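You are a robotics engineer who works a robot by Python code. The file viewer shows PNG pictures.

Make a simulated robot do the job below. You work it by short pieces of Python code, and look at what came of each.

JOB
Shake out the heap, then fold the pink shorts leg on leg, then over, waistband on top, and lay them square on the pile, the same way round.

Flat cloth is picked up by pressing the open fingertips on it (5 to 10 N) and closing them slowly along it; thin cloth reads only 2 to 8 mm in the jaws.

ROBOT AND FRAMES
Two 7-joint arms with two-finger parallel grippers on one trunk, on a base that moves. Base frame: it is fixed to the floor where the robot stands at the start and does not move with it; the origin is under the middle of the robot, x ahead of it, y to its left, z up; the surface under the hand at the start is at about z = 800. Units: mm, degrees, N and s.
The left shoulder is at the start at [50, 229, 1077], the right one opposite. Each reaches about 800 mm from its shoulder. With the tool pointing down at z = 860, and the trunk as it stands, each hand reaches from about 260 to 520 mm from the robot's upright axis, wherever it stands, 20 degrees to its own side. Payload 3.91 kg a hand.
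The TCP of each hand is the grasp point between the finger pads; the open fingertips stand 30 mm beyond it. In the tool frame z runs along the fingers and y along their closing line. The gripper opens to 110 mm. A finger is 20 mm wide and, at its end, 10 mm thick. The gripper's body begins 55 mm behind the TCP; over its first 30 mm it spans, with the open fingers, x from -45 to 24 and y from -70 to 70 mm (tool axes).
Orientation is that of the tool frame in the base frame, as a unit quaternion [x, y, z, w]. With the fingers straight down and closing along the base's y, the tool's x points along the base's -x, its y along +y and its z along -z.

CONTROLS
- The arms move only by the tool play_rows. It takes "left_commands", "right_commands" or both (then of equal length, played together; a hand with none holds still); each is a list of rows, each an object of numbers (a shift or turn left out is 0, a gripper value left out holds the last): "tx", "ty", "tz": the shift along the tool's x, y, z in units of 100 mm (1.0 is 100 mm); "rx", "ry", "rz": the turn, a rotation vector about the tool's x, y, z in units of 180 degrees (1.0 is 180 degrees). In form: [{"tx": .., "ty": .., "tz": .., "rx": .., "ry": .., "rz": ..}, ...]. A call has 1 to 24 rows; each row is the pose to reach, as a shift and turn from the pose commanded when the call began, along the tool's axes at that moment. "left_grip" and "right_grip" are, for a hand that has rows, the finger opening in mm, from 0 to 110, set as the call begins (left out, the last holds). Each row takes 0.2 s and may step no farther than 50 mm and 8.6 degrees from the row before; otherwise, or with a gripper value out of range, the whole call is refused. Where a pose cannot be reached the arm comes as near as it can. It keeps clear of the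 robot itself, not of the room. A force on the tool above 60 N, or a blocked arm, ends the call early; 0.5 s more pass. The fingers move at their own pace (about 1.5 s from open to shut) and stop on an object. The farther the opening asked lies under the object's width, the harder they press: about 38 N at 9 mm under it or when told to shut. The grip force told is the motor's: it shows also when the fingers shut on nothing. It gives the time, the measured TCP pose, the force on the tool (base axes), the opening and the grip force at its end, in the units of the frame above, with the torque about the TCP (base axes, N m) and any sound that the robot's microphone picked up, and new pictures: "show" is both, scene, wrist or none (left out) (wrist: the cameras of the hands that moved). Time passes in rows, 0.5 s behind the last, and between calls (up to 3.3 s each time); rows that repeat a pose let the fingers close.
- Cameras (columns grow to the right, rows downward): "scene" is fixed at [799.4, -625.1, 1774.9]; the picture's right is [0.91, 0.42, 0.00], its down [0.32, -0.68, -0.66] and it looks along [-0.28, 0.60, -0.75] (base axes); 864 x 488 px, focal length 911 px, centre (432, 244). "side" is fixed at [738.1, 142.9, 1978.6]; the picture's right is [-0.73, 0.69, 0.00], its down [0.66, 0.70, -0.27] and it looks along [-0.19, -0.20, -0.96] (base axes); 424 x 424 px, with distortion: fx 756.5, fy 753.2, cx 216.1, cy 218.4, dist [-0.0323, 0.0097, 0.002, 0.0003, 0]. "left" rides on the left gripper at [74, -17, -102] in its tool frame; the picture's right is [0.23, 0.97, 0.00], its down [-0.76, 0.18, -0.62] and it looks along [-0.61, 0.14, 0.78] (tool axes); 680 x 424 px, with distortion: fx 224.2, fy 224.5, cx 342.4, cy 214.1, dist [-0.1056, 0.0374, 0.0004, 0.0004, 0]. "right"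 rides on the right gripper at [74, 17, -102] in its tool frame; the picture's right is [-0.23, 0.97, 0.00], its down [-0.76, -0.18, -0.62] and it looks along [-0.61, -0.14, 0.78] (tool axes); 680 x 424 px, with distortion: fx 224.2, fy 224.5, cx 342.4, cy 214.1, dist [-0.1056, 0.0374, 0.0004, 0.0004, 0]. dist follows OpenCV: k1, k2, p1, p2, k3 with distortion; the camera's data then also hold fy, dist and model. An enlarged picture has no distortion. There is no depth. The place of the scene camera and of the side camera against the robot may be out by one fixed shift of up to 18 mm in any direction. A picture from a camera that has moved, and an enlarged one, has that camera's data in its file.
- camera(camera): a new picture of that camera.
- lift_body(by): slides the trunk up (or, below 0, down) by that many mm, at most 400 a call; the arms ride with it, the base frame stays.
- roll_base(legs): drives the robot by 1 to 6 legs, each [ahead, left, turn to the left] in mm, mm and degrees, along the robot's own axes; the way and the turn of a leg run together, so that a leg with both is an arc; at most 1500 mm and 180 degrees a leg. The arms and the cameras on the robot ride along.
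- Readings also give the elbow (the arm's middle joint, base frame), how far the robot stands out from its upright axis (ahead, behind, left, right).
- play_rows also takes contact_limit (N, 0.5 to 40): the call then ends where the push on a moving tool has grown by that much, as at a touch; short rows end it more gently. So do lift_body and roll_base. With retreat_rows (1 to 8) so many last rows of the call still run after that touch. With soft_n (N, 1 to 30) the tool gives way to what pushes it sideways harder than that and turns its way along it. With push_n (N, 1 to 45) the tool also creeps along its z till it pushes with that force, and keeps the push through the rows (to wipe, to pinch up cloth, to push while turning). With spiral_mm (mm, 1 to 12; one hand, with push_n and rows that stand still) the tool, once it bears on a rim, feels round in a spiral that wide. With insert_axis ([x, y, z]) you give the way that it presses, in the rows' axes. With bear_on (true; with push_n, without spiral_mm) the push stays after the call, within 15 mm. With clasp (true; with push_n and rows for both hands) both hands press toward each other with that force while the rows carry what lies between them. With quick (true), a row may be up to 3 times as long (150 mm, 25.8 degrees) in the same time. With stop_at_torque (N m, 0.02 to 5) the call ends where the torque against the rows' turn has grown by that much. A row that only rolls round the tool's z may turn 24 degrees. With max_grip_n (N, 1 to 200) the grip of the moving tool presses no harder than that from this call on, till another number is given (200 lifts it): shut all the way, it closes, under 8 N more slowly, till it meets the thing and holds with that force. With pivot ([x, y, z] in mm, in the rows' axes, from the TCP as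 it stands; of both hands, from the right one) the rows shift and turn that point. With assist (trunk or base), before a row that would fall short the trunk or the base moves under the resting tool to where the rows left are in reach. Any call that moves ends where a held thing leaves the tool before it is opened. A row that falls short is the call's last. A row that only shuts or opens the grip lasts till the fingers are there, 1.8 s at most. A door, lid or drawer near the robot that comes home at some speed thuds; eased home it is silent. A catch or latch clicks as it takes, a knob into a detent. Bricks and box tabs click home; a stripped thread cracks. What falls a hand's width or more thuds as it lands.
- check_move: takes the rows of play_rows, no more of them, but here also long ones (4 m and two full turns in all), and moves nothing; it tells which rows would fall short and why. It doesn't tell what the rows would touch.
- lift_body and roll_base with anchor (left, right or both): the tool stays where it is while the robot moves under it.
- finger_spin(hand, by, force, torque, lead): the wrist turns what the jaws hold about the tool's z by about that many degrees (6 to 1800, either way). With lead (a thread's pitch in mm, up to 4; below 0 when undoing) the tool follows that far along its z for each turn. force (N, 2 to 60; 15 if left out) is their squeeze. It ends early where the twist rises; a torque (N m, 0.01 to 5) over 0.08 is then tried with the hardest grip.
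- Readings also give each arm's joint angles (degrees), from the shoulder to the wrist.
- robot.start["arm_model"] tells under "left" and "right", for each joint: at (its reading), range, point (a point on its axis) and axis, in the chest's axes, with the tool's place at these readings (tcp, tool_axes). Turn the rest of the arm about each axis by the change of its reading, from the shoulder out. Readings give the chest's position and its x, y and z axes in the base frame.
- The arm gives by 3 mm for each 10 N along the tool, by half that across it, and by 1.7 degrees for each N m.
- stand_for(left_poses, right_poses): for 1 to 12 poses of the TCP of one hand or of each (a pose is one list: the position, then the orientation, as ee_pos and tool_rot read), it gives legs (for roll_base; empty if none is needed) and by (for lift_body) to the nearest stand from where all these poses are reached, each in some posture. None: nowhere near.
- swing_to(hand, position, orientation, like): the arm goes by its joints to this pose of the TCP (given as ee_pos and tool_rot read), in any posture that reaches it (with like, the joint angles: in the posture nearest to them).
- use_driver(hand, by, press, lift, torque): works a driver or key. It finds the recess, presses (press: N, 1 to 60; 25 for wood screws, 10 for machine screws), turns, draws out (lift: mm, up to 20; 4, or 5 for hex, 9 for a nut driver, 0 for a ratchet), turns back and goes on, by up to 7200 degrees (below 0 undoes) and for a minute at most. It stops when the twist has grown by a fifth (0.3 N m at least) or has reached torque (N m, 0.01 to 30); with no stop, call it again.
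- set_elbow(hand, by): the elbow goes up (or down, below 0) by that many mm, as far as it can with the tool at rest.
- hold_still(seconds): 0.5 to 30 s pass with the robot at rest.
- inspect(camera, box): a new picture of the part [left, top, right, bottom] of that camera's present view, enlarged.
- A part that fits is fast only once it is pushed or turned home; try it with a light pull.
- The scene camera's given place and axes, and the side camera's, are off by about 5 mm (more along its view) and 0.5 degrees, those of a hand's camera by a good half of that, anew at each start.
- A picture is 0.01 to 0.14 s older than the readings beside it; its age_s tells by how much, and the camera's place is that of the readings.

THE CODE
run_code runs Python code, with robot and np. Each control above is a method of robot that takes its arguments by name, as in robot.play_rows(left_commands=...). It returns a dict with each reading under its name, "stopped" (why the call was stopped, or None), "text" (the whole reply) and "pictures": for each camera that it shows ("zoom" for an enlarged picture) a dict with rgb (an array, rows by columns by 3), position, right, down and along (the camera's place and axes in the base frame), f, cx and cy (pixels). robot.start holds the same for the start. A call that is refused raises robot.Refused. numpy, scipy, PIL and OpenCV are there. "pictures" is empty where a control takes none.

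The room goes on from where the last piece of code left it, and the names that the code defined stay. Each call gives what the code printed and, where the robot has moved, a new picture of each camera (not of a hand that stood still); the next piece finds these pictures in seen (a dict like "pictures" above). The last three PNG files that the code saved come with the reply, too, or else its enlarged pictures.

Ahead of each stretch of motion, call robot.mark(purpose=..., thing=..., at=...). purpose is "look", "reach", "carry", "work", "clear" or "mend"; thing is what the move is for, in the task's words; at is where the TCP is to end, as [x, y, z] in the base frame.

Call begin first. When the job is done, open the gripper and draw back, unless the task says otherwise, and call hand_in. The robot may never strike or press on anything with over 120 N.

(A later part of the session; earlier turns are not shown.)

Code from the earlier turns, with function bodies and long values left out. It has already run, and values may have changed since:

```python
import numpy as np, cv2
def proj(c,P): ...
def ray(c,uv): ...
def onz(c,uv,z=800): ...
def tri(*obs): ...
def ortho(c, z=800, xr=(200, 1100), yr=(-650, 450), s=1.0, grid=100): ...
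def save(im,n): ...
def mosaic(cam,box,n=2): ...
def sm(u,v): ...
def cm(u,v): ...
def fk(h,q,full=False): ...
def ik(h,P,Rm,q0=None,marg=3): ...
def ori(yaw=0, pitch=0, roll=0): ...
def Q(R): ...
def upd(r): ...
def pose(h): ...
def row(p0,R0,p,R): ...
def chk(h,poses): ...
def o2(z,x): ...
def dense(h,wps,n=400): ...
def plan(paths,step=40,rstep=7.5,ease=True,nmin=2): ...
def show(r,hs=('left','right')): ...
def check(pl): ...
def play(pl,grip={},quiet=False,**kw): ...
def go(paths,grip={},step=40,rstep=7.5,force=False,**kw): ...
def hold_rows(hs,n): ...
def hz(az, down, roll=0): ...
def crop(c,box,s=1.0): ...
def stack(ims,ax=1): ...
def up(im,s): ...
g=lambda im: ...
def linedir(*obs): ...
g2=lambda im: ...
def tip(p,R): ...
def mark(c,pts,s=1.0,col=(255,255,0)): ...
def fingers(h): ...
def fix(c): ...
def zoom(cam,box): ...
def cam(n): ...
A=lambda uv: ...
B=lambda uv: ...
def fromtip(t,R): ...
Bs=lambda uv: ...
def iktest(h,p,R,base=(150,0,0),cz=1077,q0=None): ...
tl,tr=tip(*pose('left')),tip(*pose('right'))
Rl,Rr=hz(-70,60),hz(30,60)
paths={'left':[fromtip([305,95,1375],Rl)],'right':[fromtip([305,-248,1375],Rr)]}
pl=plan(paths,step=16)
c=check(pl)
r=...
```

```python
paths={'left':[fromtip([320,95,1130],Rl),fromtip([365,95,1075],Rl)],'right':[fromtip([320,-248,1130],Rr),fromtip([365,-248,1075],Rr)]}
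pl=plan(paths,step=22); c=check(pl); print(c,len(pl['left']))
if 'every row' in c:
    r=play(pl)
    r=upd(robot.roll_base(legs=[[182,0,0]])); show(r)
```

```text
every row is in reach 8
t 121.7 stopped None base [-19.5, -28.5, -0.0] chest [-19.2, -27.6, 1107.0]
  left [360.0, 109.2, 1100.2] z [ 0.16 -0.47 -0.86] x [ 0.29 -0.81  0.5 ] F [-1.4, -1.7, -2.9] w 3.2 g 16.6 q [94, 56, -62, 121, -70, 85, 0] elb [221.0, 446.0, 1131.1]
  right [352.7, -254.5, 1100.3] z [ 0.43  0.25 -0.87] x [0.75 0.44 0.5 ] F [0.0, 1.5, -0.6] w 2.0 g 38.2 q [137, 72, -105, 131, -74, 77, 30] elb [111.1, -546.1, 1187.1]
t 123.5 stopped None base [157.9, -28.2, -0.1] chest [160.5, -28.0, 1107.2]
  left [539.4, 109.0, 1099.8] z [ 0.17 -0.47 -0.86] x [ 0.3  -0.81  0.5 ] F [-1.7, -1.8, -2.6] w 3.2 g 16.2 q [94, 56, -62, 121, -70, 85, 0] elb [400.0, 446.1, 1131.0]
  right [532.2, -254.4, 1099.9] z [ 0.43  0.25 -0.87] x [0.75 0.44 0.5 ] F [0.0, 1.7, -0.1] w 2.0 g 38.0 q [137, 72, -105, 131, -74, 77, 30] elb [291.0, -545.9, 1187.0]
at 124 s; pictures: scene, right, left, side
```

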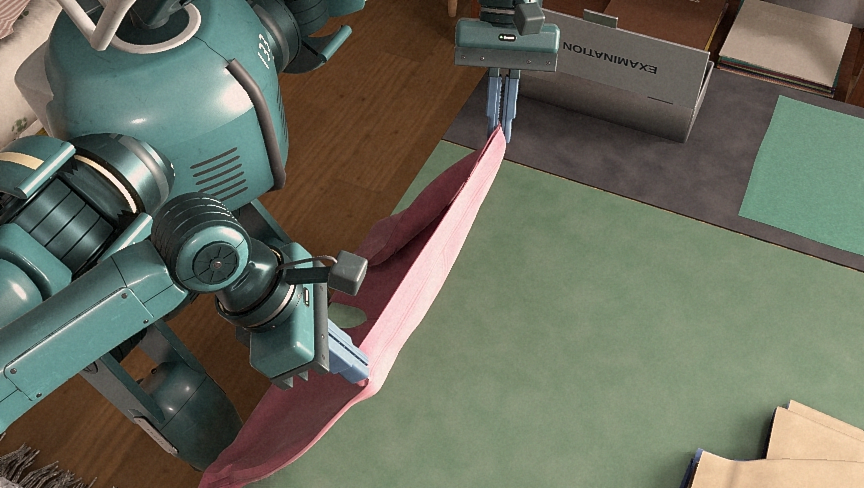

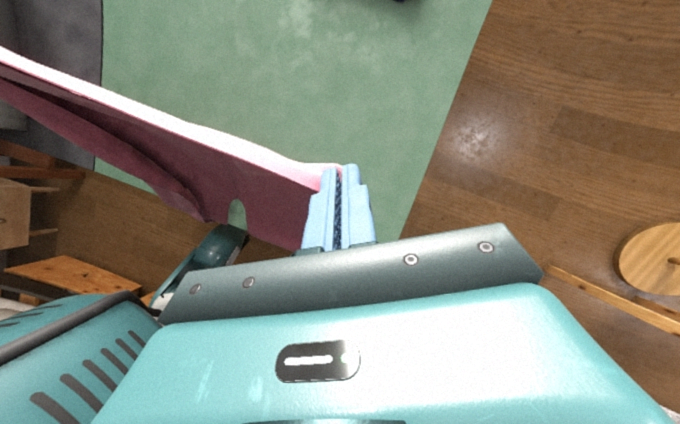

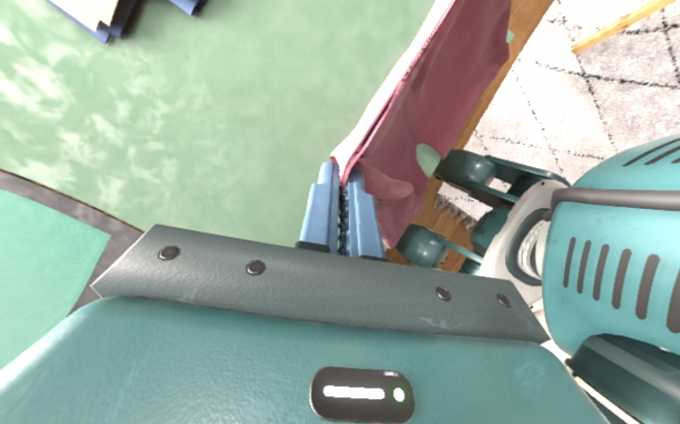

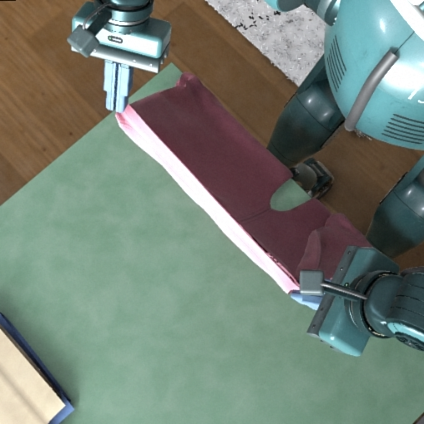

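```python
Rl2,Rr2=hz(-78,62),hz(25,66)
paths={'left':[fromtip([660,96,975],Rl),fromtip([790,97,850],Rl2)],'right':[fromtip([660,-248,975],Rr),fromtip([790,-248,850],Rr2)]}
pl=plan(paths,step=24); c=check(pl); print(c,len(pl['left']))
if 'every row' in c:
    r=play(pl)
SD=cam('side'); SC=cam('scene')
save(np.hstack([ortho(SD,z=805,xr=(280,920),yr=(-400,350),s=1,grid=50),ortho(SC,z=805,xr=(280,920),yr=(-400,350),s=1,grid=50)]),'a.png')
```

```text
every row is in reach 15
t 130.1 stopped None base [159.9, -28.2, -0.1] chest [160.6, -28.0, 1106.3]
  left [787.4, 110.4, 876.0] z [ 0.1  -0.46 -0.88] x [ 0.19 -0.86  0.47] F [-1.8, -1.3, -1.3] w 3.2 g 16.2 q [76, 25, -73, 54, -84, 74, -54] elb [493.0, 316.0, 1042.9]
  right [779.5, -253.3, 878.0] z [ 0.37  0.17 -0.91] x [0.83 0.38 0.4 ] F [-0.8, 1.3, 0.2] w 2.0 g 37.7 q [100, 38, -116, 77, -83, 49, 13] elb [464.0, -434.0, 1139.1]
at 130 s; pictures: scene, right, left, side, a.png
```

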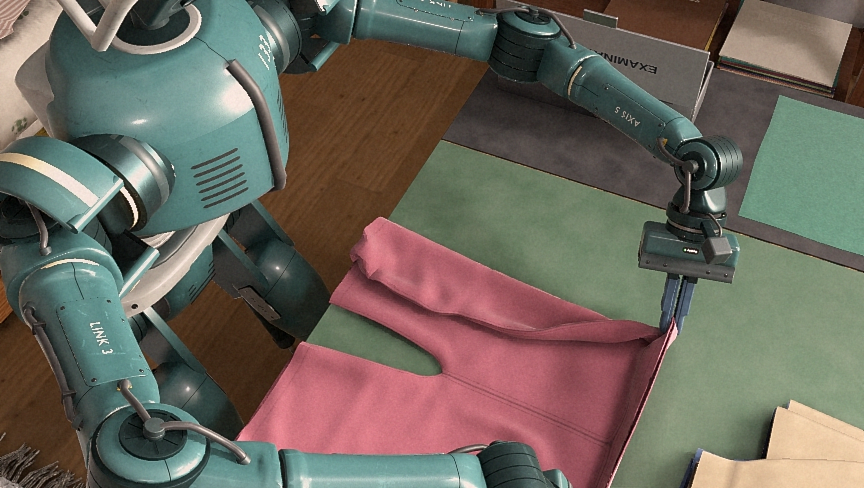

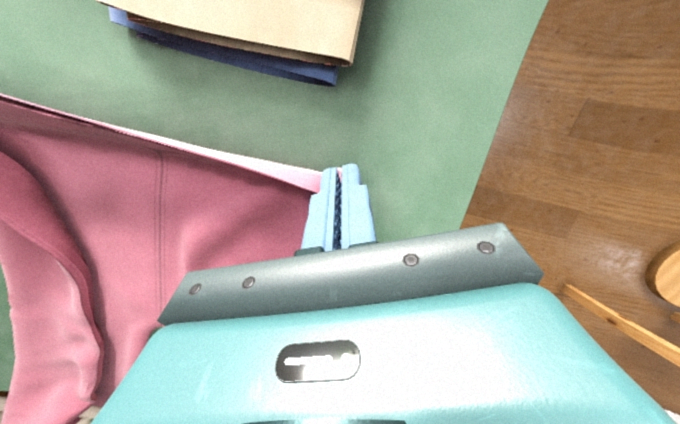

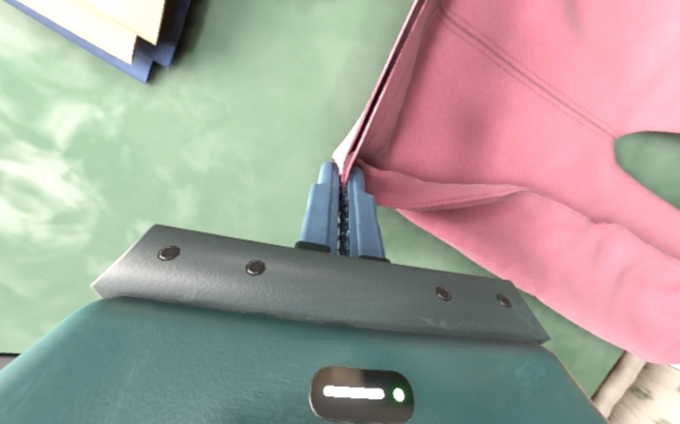

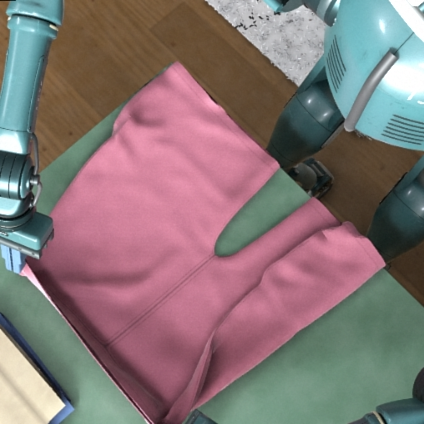

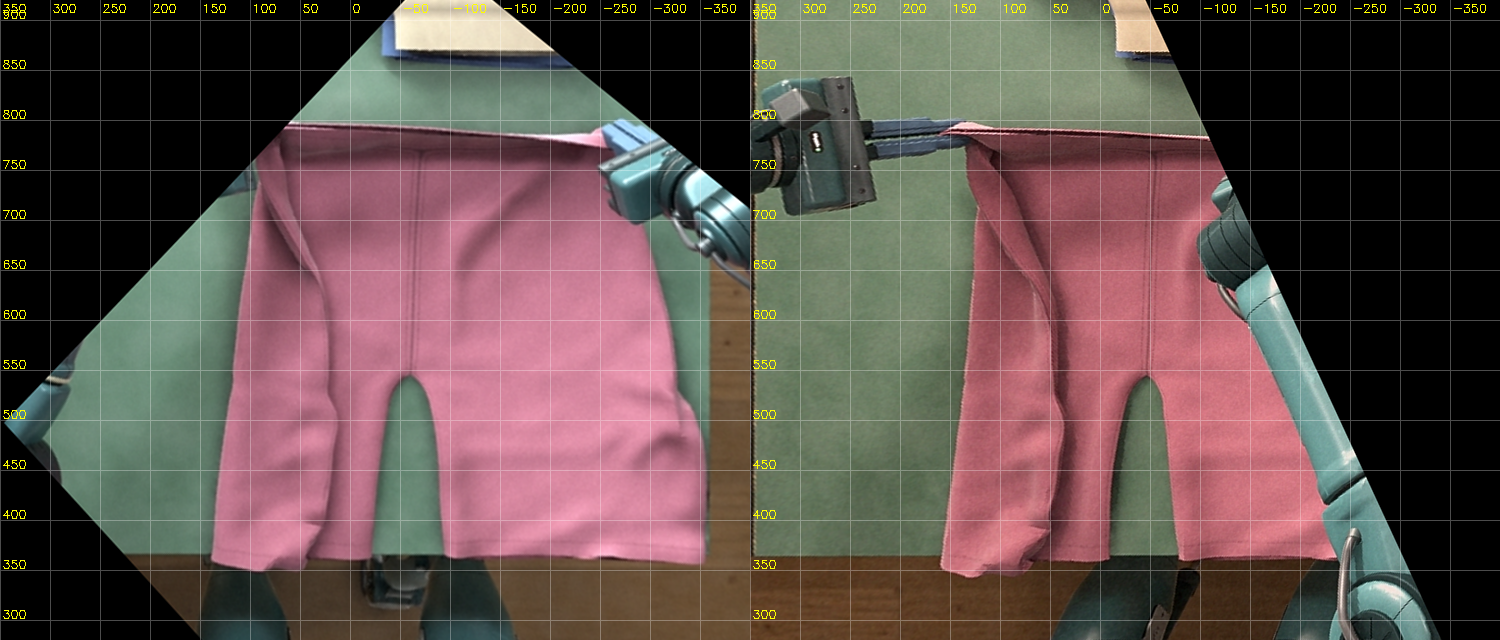

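```python
Rl3,Rr3=hz(-84,64),hz(22,70)
paths={'left':[fromtip([822,97,812],Rl3)],'right':[fromtip([824,-248,811],Rr3)]}
pl=plan(paths,step=12); c=check(pl); print(c,len(pl['left']))
if 'every row' in c:
    r=play(pl)
    robot.mark(purpose='clear',thing='pink shorts: let go of the waistband',at=[815,120,930])
    r=upd(robot.play_rows(**hold_rows(['left','right'],2),left_grip=30,right_grip=24))
    paths={'left':[fromtip([830,105,845],hz(-80,62)),fromtip([800,135,930],hz(-70,66))],'right':[fromtip([826,-256,845],Rr3),fromtip([780,-275,930],Rr3)]}
    pl=plan(paths,step=25); c=check(pl); print(c)
    r=play(pl)
def maps(z=806,xr=(300,920),yr=(-400,350),s=1):
    global SD,SC
    SD=cam('side'); SC=cam('scene')
    return np.hstack([ortho(SD,z=z,xr=xr,yr=yr,s=s,grid=50),ortho(SC,z=z,xr=xr,yr=yr,s=s,grid=50)])
save(maps(),'a.png')
```

```text
every row is in reach 6
t 131.9 stopped None base [159.9, -28.2, -0.1] chest [159.9, -28.1, 1106.3]
  left [819.8, 109.3, 841.7] z [ 0.05 -0.44 -0.9 ] x [ 0.09 -0.89  0.44] F [-2.4, -1.6, 0.6] w 3.2 g 16.6 q [78, 8, -73, 19, -83, 78, -78] elb [515.1, 227.1, 1049.2]
  right [814.0, -252.8, 845.4] z [ 0.32  0.13 -0.94] x [0.87 0.35 0.35] F [-1.7, -0.1, 9.1] w 2.4 g 38.1 q [93, 29, -114, 59, -78, 52, 6] elb [490.2, -392.9, 1111.1]
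every row is in reach
t 140.4 stopped None base [159.9, -28.2, -0.1] chest [160.9, -28.0, 1106.4]
  left [794.6, 146.6, 957.2] z [ 0.14 -0.38 -0.91] x [ 0.31 -0.86  0.41] F [-0.9, -0.2, -0.9] w 30.4 g 0.1 q [85, 29, -74, 56, -85, 81, -44] elb [492.0, 331.9, 1088.0]
  right [769.5, -277.2, 949.4] z [ 0.31  0.12 -0.94] x [0.87 0.36 0.33] F [0.0, 0.1, 0.0] w 24.4 g 0.0 q [107, 40, -113, 77, -79, 62, 12] elb [450.1, -444.9, 1170.0]
at 140 s; pictures: scene, right, left, side, a.png
```

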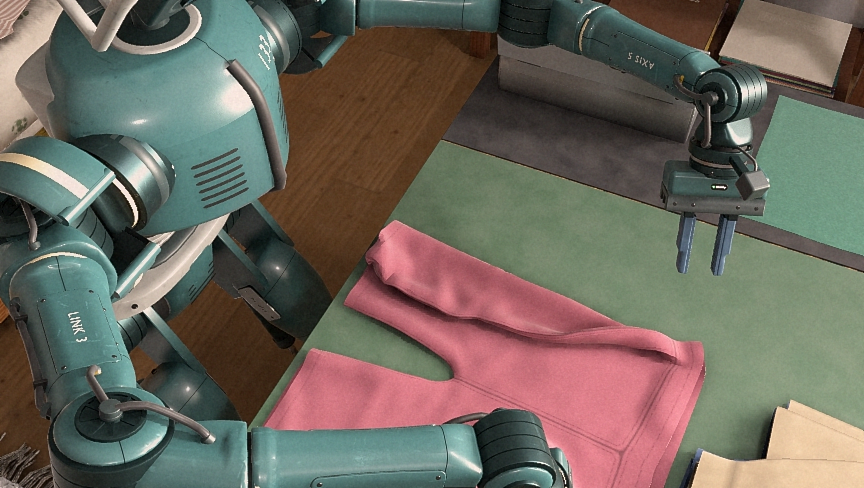

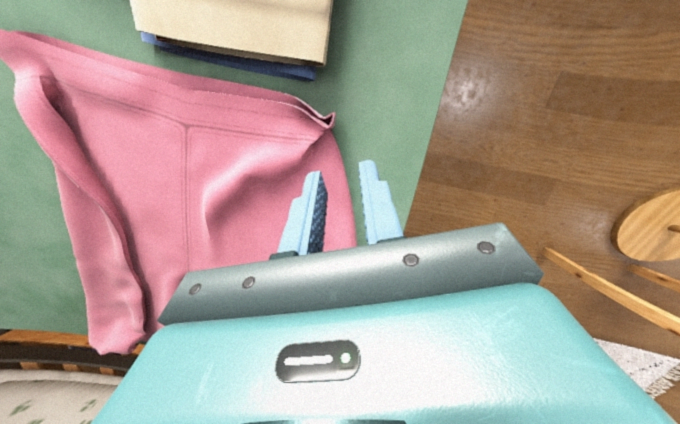

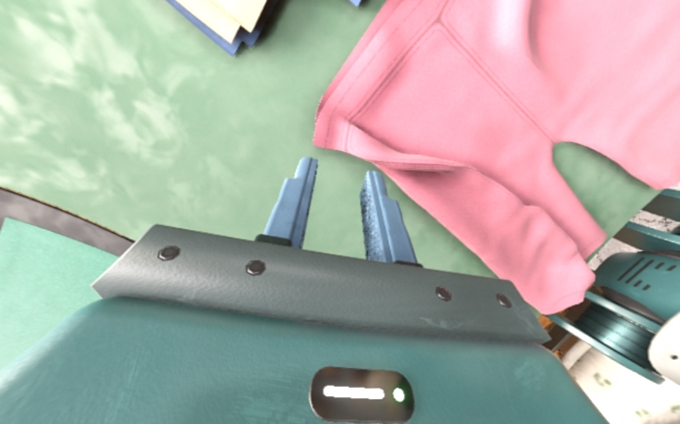

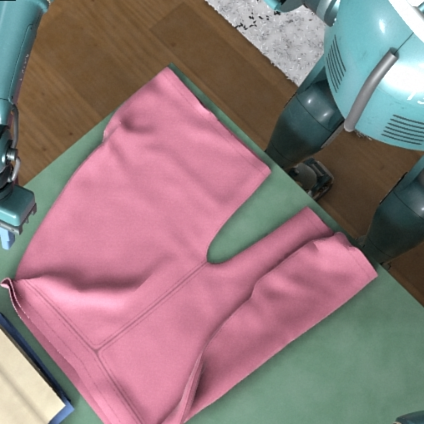

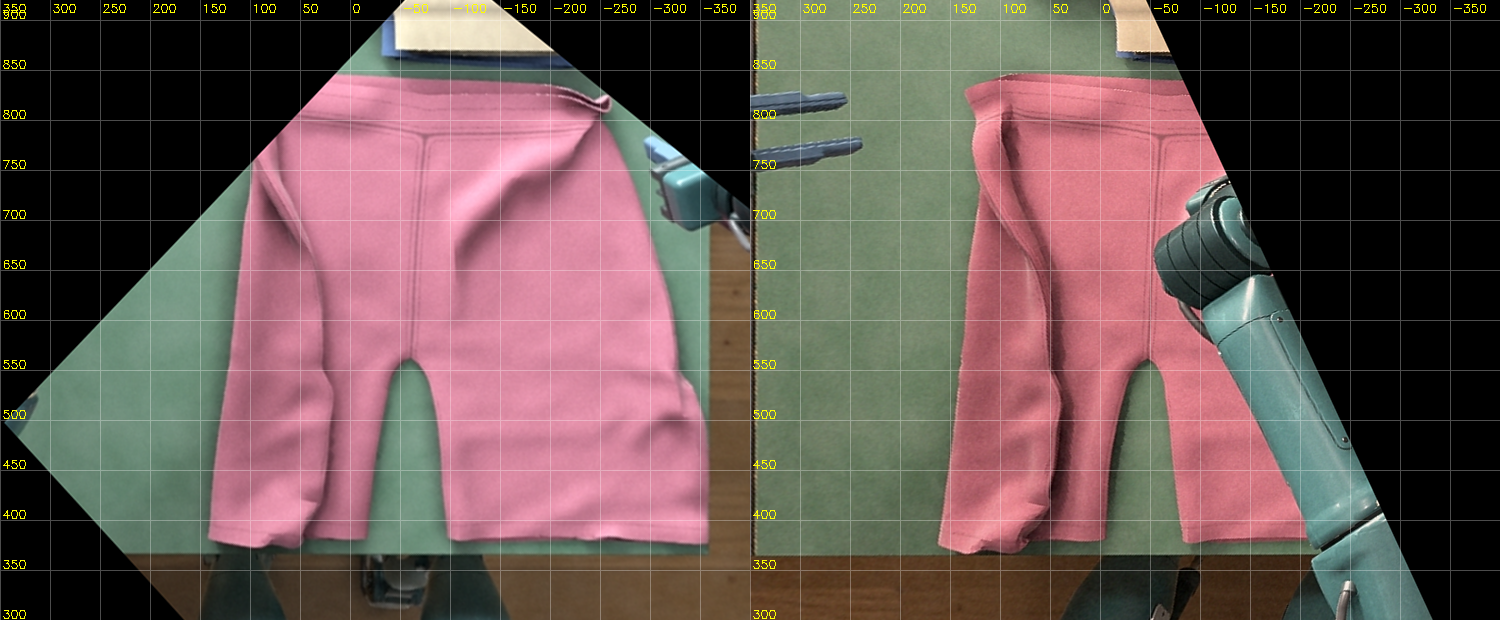

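```python
s1=zoom('scene',[340,205,520,325]); sd=zoom('side',[270,195,390,315]); rz=zoom('right',[270,75,360,155]); sd3=zoom('side',[85,60,225,200])
save(stack([s1['rgb'],up(sd['rgb'],1.5)]),'a.png'); save(stack([rz['rgb'],up(sd3['rgb'],1.5)]),'b.png')
```

```text
at 140 s; pictures: a.png, b.png
```

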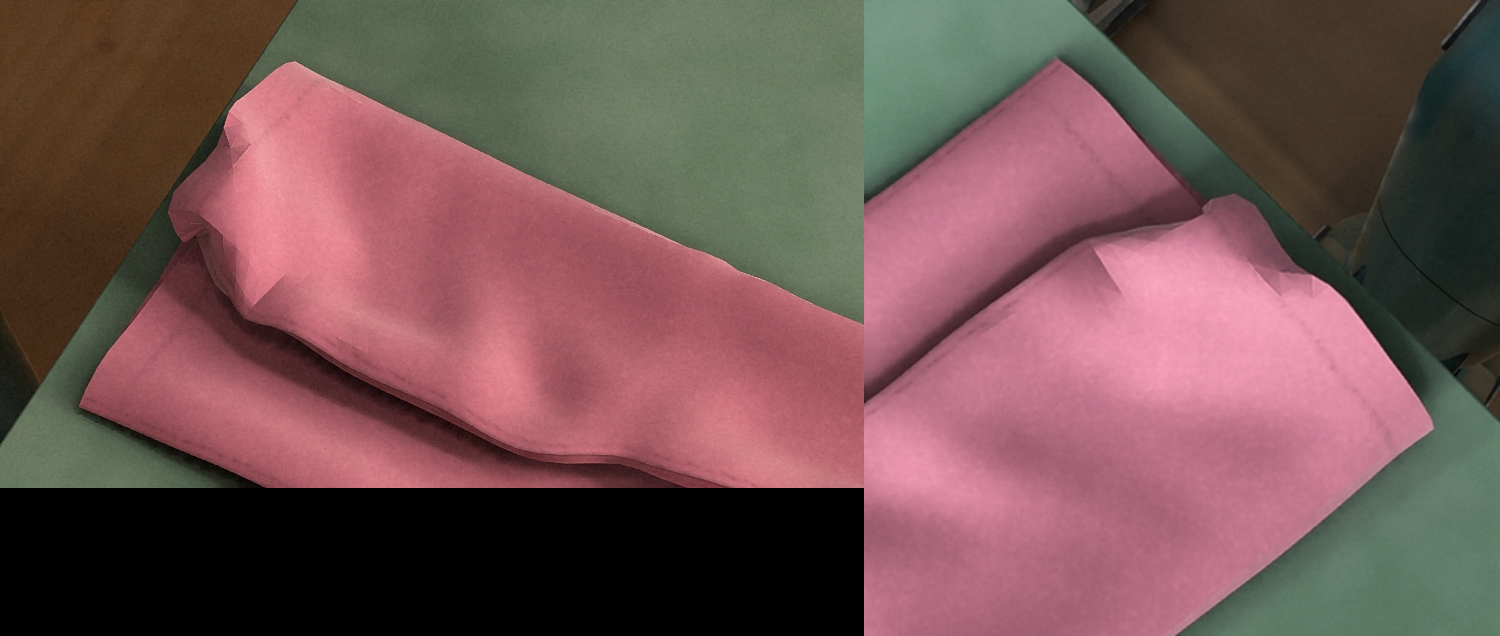

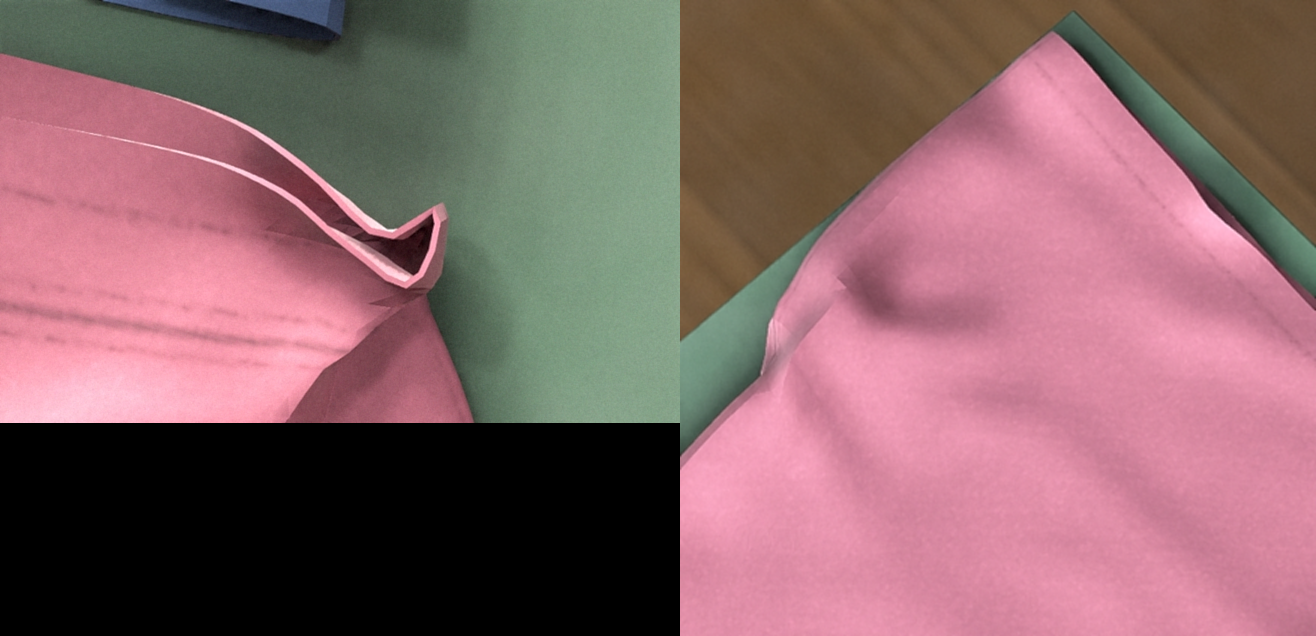

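```python
print(tri((s1,(250,312)),(sd,(np.array((1090,242))-[864,0])/1.5)))
print(tri((s1,(295,63)),(sd,(np.array((1433,429))-[864,0])/1.5)))
print(tri((s1,(80,406)),(sd,(np.array((1058,59))-[864,0])/1.5)))
print([onz(sd,(np.array(uv)-[864,0])/1.5,818).round() for uv in [(1090,242),(1000,305),(930,360),(865,402)]])
robot.mark(purpose='mend',thing='pink shorts: unfold the flipped strip of the left leg',at=[450,30,842])
r=go({'left':[([620,70,960],hz(-35,80)),([455,30,920],hz(0,90)),([452,30,880],hz(0,90))]},grip={'left':44},step=40)
lz=zoom('left',[230,60,450,240]); save(up(lz['rgb'],1.5),'a.png')
save(ortho(lz,z=818,xr=(380,560),yr=(-40,120),s=4,grid=20),'b.png')
```

```text
(array([424.8,  34.6, 832.8]), [1.1, 1.1])
(array([389.1, 143. , 828.4]), [0.5, 0.5])
(array([387.1, -13.6, 818.9]), [1.0, 1.0])
[array([420.,  33., 818.]), array([453.,  28., 818.]), array([480.,  26., 818.]), array([503.,  21., 818.])]
t 143.2 stopped None base [159.9, -28.2, -0.1] chest [160.8, -27.9, 1108.2]
  left [451.5, 28.6, 881.9] z [-0. -0. -1.] x [ 1.  0. -0.] F [0.0, 0.0, 0.2] w 44.4 g 0.1 q [81, 28, -90, 129, -98, 92, 101] elb [492.0, 325.9, 1063.9]
at 143 s; pictures: scene, left, side, a.png, b.png
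```

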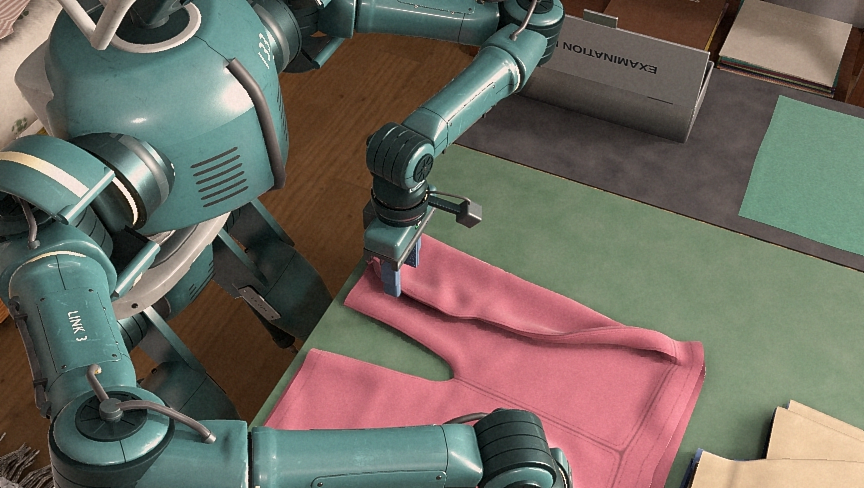

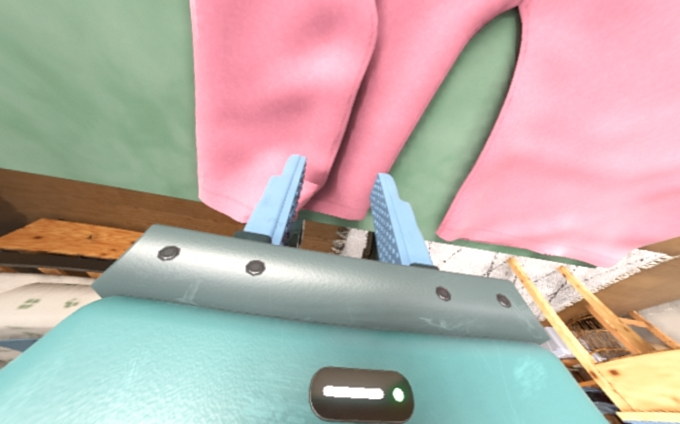

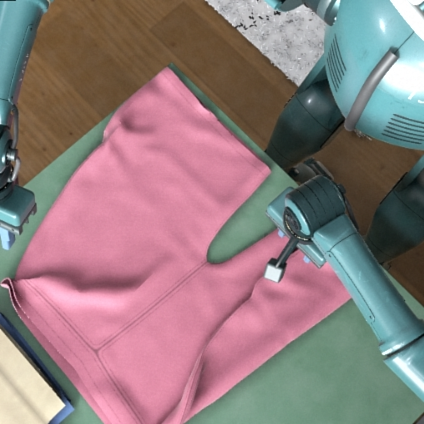

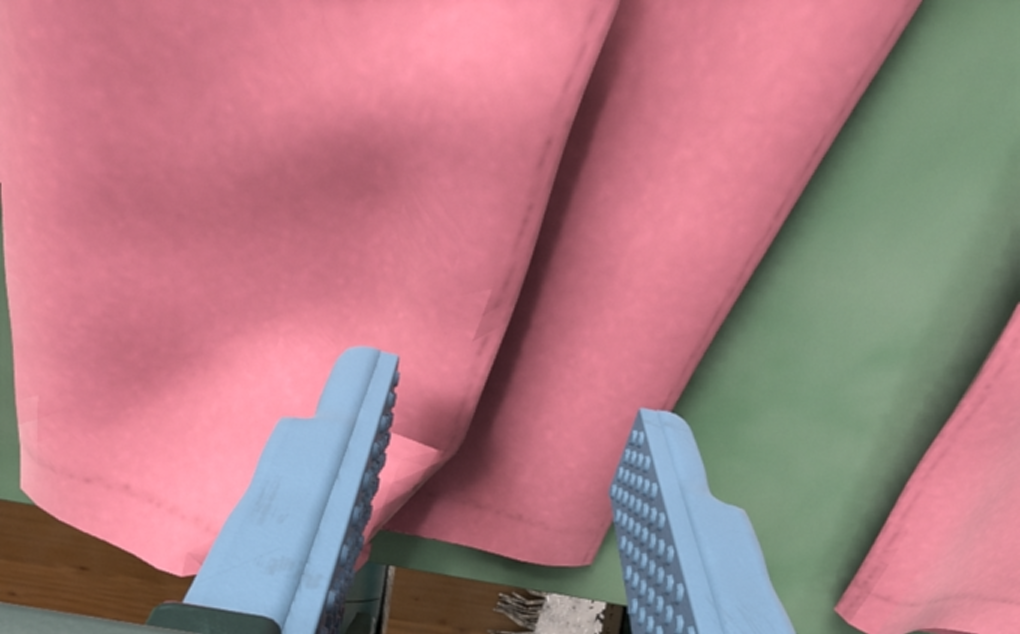

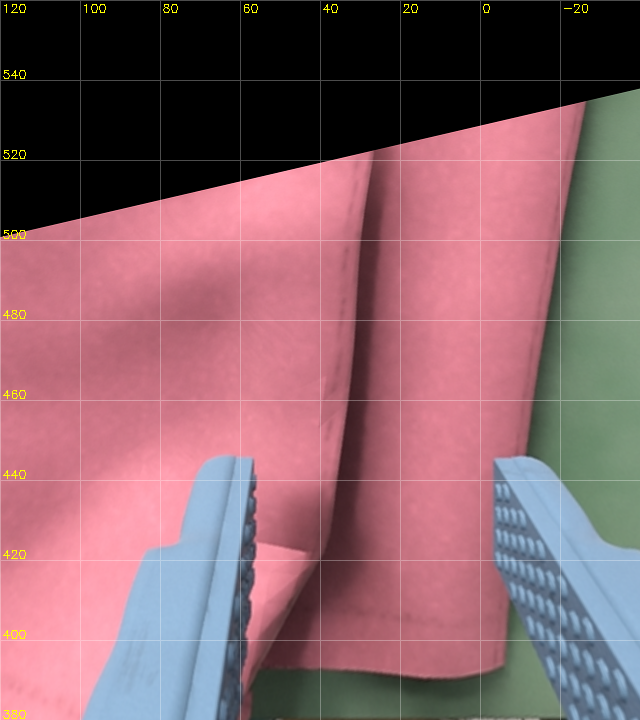

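```python
r=go({'left':[([452,38,841],hz(0,90))]},step=8,contact_limit=2.5)
lz=zoom('left',[270,110,410,230])
r=upd(robot.play_rows(**hold_rows(['left'],2),left_grip=0)); show(r,['left'])
lz2=zoom('left',[270,110,410,230])
r=go({'left':[([452,50,880],hz(0,90))]},step=15)
s1=zoom('scene',[340,205,520,325])
save(stack([stack([lz['rgb'],lz2['rgb']]),s1['rgb']],0),'a.png')
```

```text
t 145.3 stopped None base [159.9, -28.2, -0.1] chest [160.8, -27.9, 1108.2]
  left [452.2, 38.1, 840.7] z [-0.  0. -1.] x [ 1. -0. -0.] F [-0.1, 0.0, 0.2] w 44.4 g 0.0 q [77, 30, -94, 128, -106, 89, 99] elb [482.0, 336.9, 1042.0]
t 146.5 stopped None base [159.9, -28.2, -0.1] chest [160.8, -27.9, 1108.2]
  left [452.3, 38.1, 840.8] z [-0.  0. -1.] x [ 1. -0. -0.] F [-0.1, 0.0, 0.4] w 2.0 g 38.1 q [77, 30, -94, 128, -106, 89, 99] elb [482.0, 336.9, 1042.0]
t 147.8 stopped None base [159.9, -28.2, -0.1] chest [160.8, -27.9, 1108.2]
  left [451.9, 49.9, 880.3] z [-0. -0. -1.] x [ 1.    0.01 -0.  ] F [0.2, -0.1, 0.0] w 2.0 g 37.7 q [80, 32, -90, 132, -99, 92, 100] elb [480.1, 349.0, 1063.1]
at 148 s; pictures: scene, left, side, a.png
```

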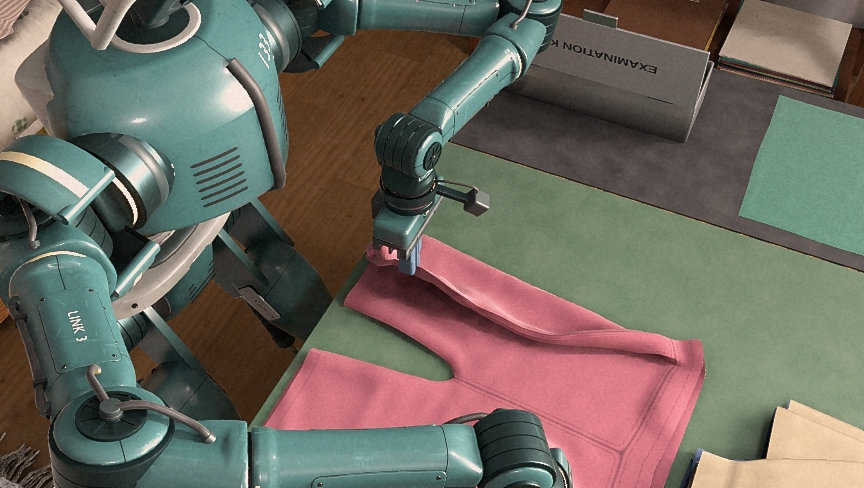

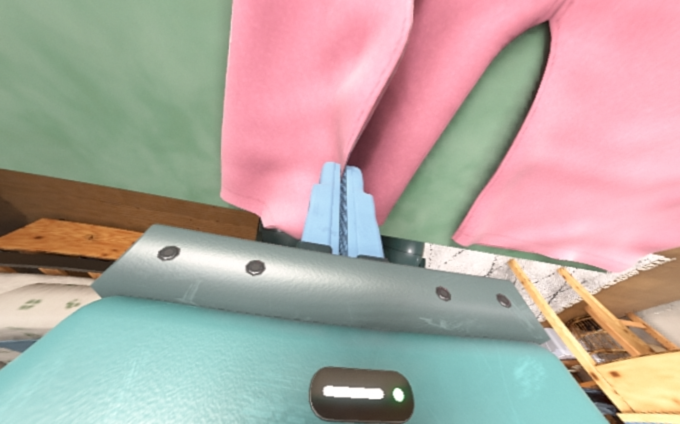

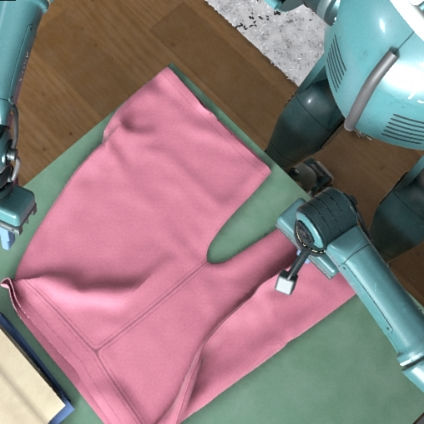

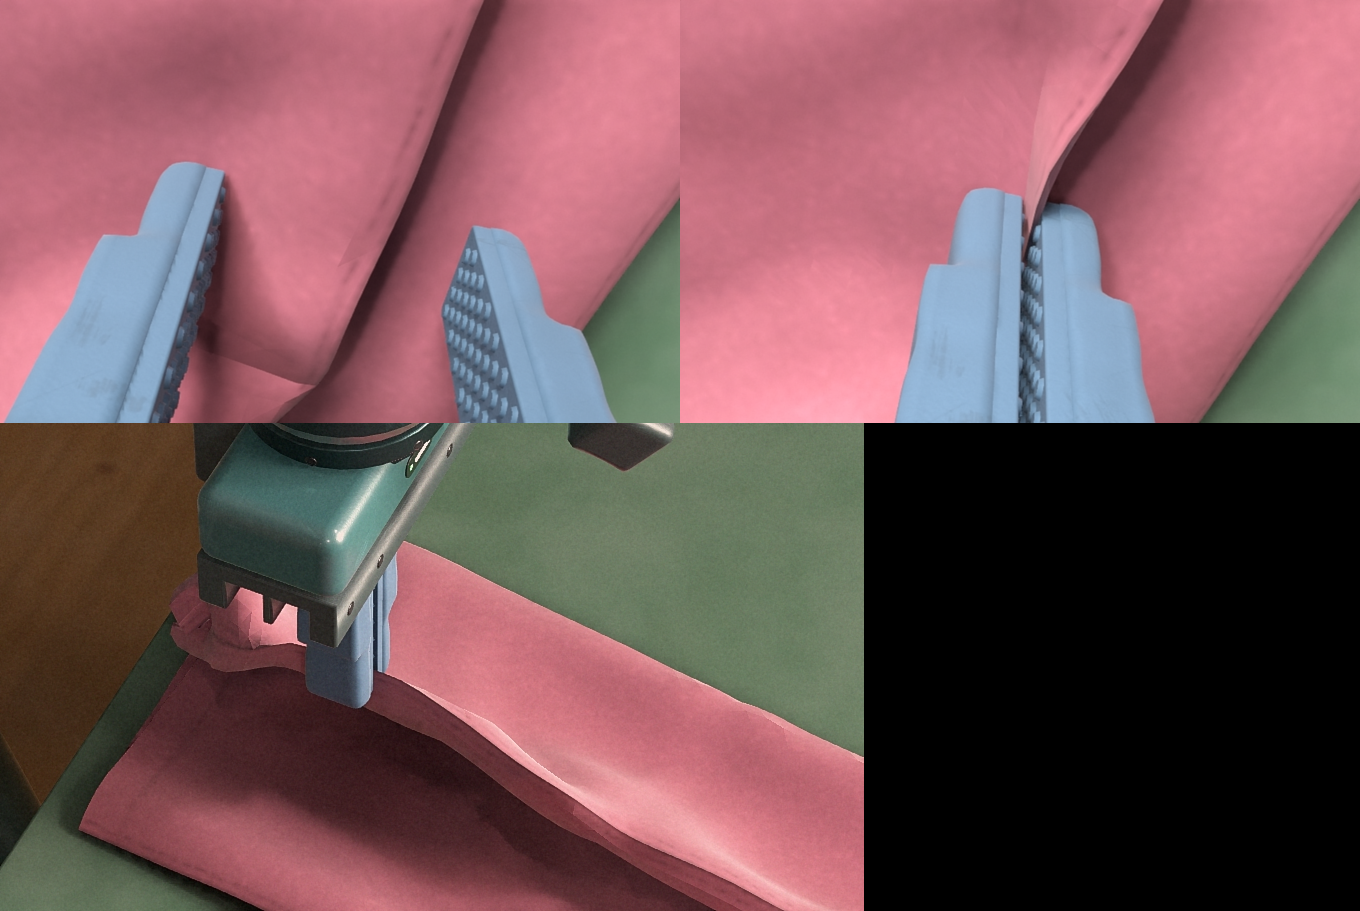

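```python
def leany(a): return o2([0,np.sin(np.radians(a)),-np.cos(np.radians(a))],[1,0,0])
r=go({'left':[fromtip([452,92,888],leany(-5)),fromtip([452,145,896],leany(-12)),fromtip([453,198,865],leany(-22)),fromtip([454,226,818],leany(-28))]},step=24)
save(maps(),'a.png')
```

```text
t 150.5 stopped None base [159.9, -28.2, -0.1] chest [160.8, -27.9, 1108.2]
  left [454.7, 240.6, 844.3] z [ 0.   -0.47 -0.88] x [ 1.   -0.    0.01] F [-0.9, 0.0, -0.8] w 2.0 g 38.2 q [63, 90, -84, 131, -80, 56, 32] elb [230.8, 511.0, 1100.1]
at 151 s; pictures: scene, left, side, a.png
```

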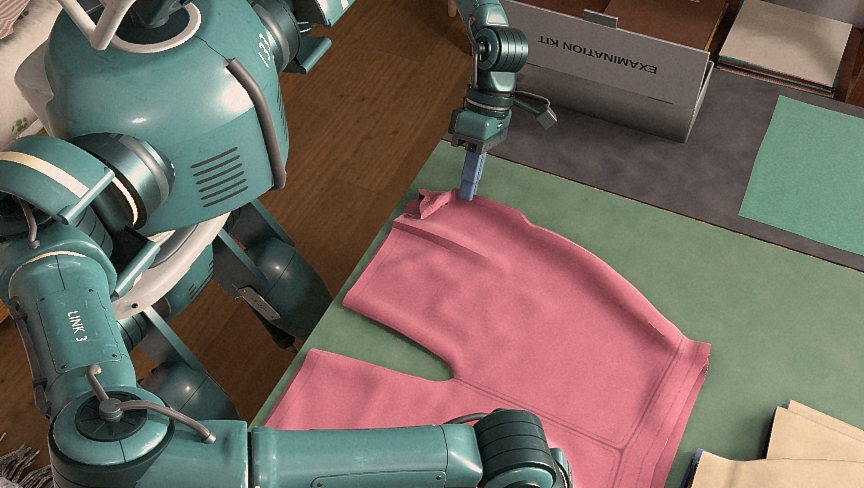

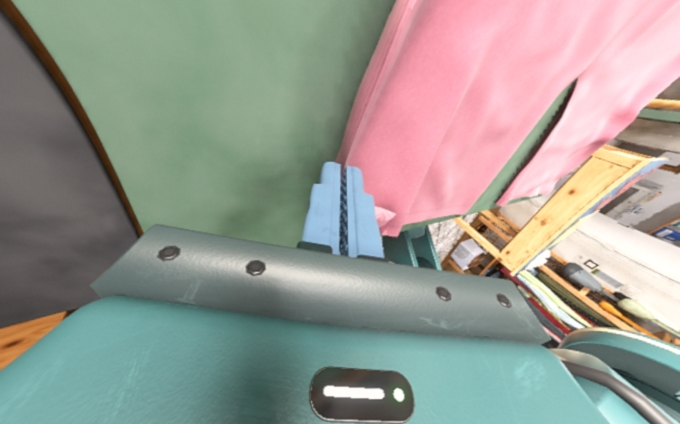

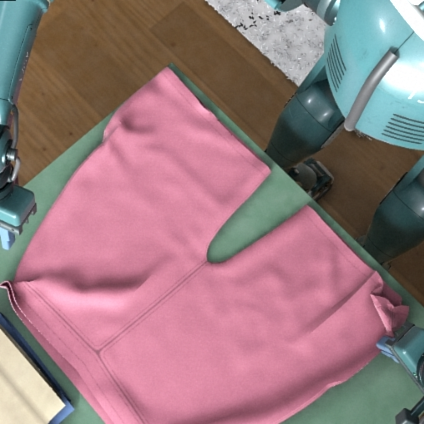

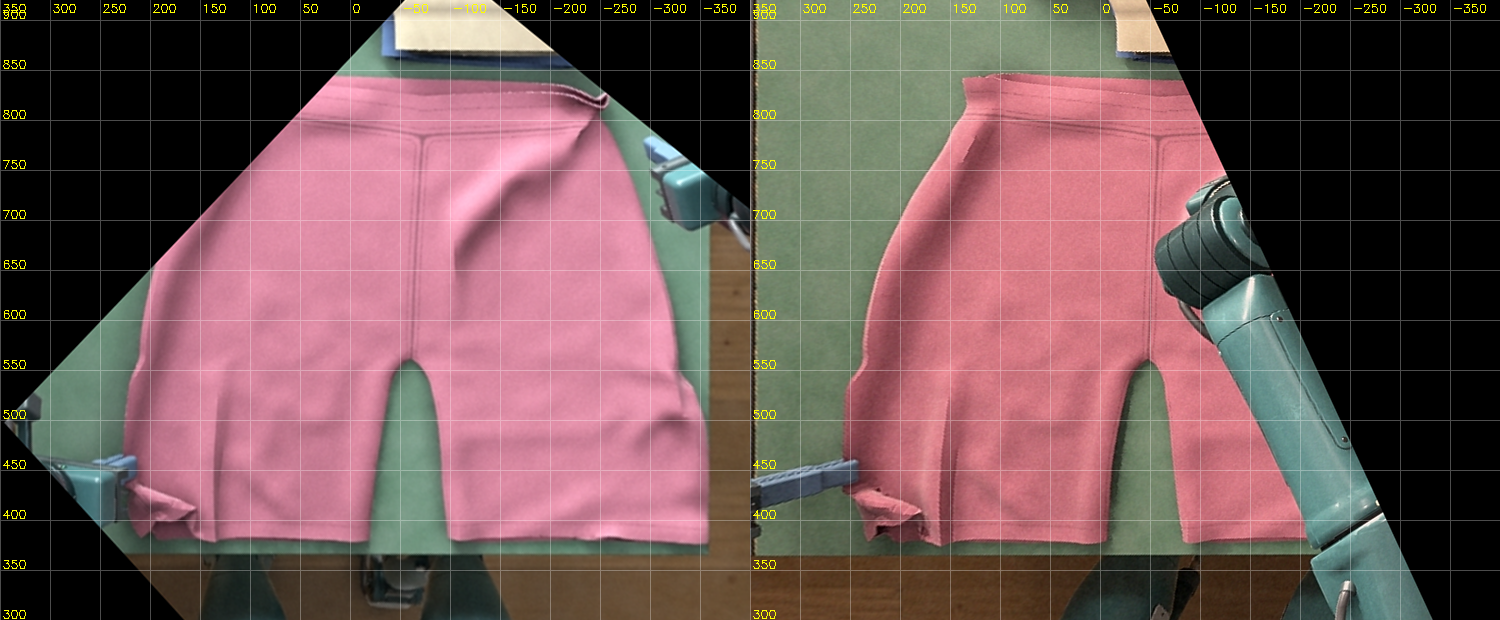

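```python
r=go({'left':[fromtip([454,235,813],leany(-28))]},step=6)
r=upd(robot.play_rows(**hold_rows(['left'],1),left_grip=26))
r=go({'left':[fromtip([450,250,835],leany(-25)),fromtip([420,235,880],leany(-10))]},step=20)
s1=zoom('scene',[385,160,495,250]); sd=zoom('side',[345,260,424,360]); lz=zoom('left',[270,90,440,240])
save(stack([stack([s1['rgb'],sd['rgb']]),up(lz['rgb'],1.5)],0),'a.png')
```

```text
t 151.7 stopped None base [159.9, -28.2, -0.1] chest [160.8, -28.0, 1108.2]
  left [454.5, 249.1, 839.8] z [-0.   -0.47 -0.88] x [ 1. -0.  0.] F [-0.8, -0.5, -0.3] w 2.0 g 38.3 q [62, 91, -85, 129, -79, 56, 30] elb [227.0, 510.9, 1101.9]
left hand would fall short: row 6 (row 6: joint 4 at its end (1 is at the shoulder); short by 6.0 mm and 1.0 degrees; the last pose is in reach with the trunk moved by 50.0 mm; with assist the robot looks for a place from which the rows are in reach)
Traceback (most recent call last):
  File "code59", line 4, in <module>
    r=go({'left':[fromtip([450,250,835],leany(-25)),fromtip([420,235,880],leany(-10))]},step=20)
  File "code6", line 54, in go
    if not force: raise RuntimeError('not in reach')
                  ^^^^^^^^^^^^^^^^^^^^^^^^^^^^^^^^^^
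RuntimeError: not in reach
at 153 s; pictures: scene, left, side
```

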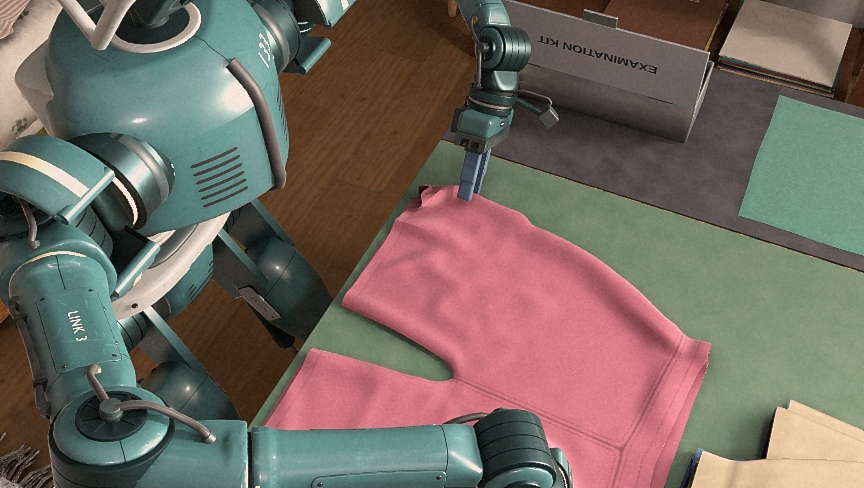

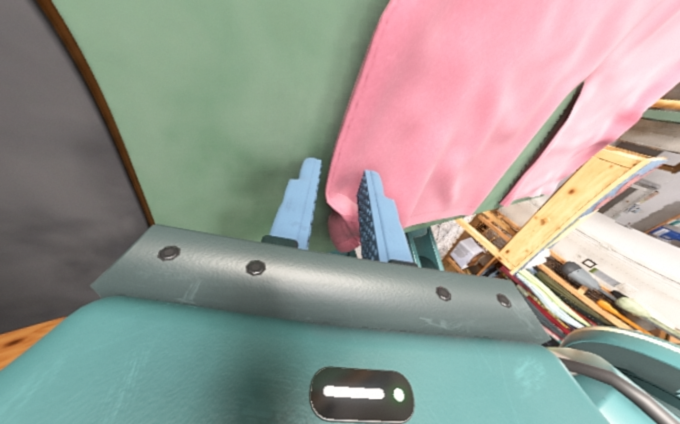

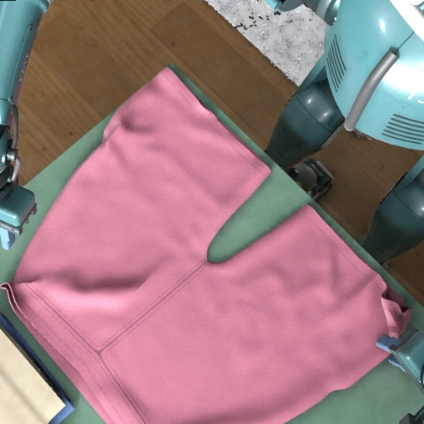

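```python
r=go({'left':[fromtip([455,250,835],leany(-25)),fromtip([465,240,880],leany(-10))]},step=22)
s1=zoom('scene',[385,160,495,250]); sd=zoom('side',[345,260,424,360]); lz=zoom('left',[270,120,440,250])
save(stack([stack([s1['rgb'],sd['rgb']]),up(lz['rgb'],1.5)],0),'a.png')
```

```text
t 154.3 stopped None base [159.9, -28.2, -0.1] chest [160.8, -27.9, 1108.2]
  left [465.3, 244.5, 909.8] z [-0.   -0.17 -0.99] x [ 1.    0.01 -0.  ] F [-0.1, 0.0, -0.3] w 26.0 g 0.1 q [72, 82, -74, 136, -87, 83, 53] elb [270.0, 506.0, 1094.9]
at 154 s; pictures: scene, left, side, a.png
```

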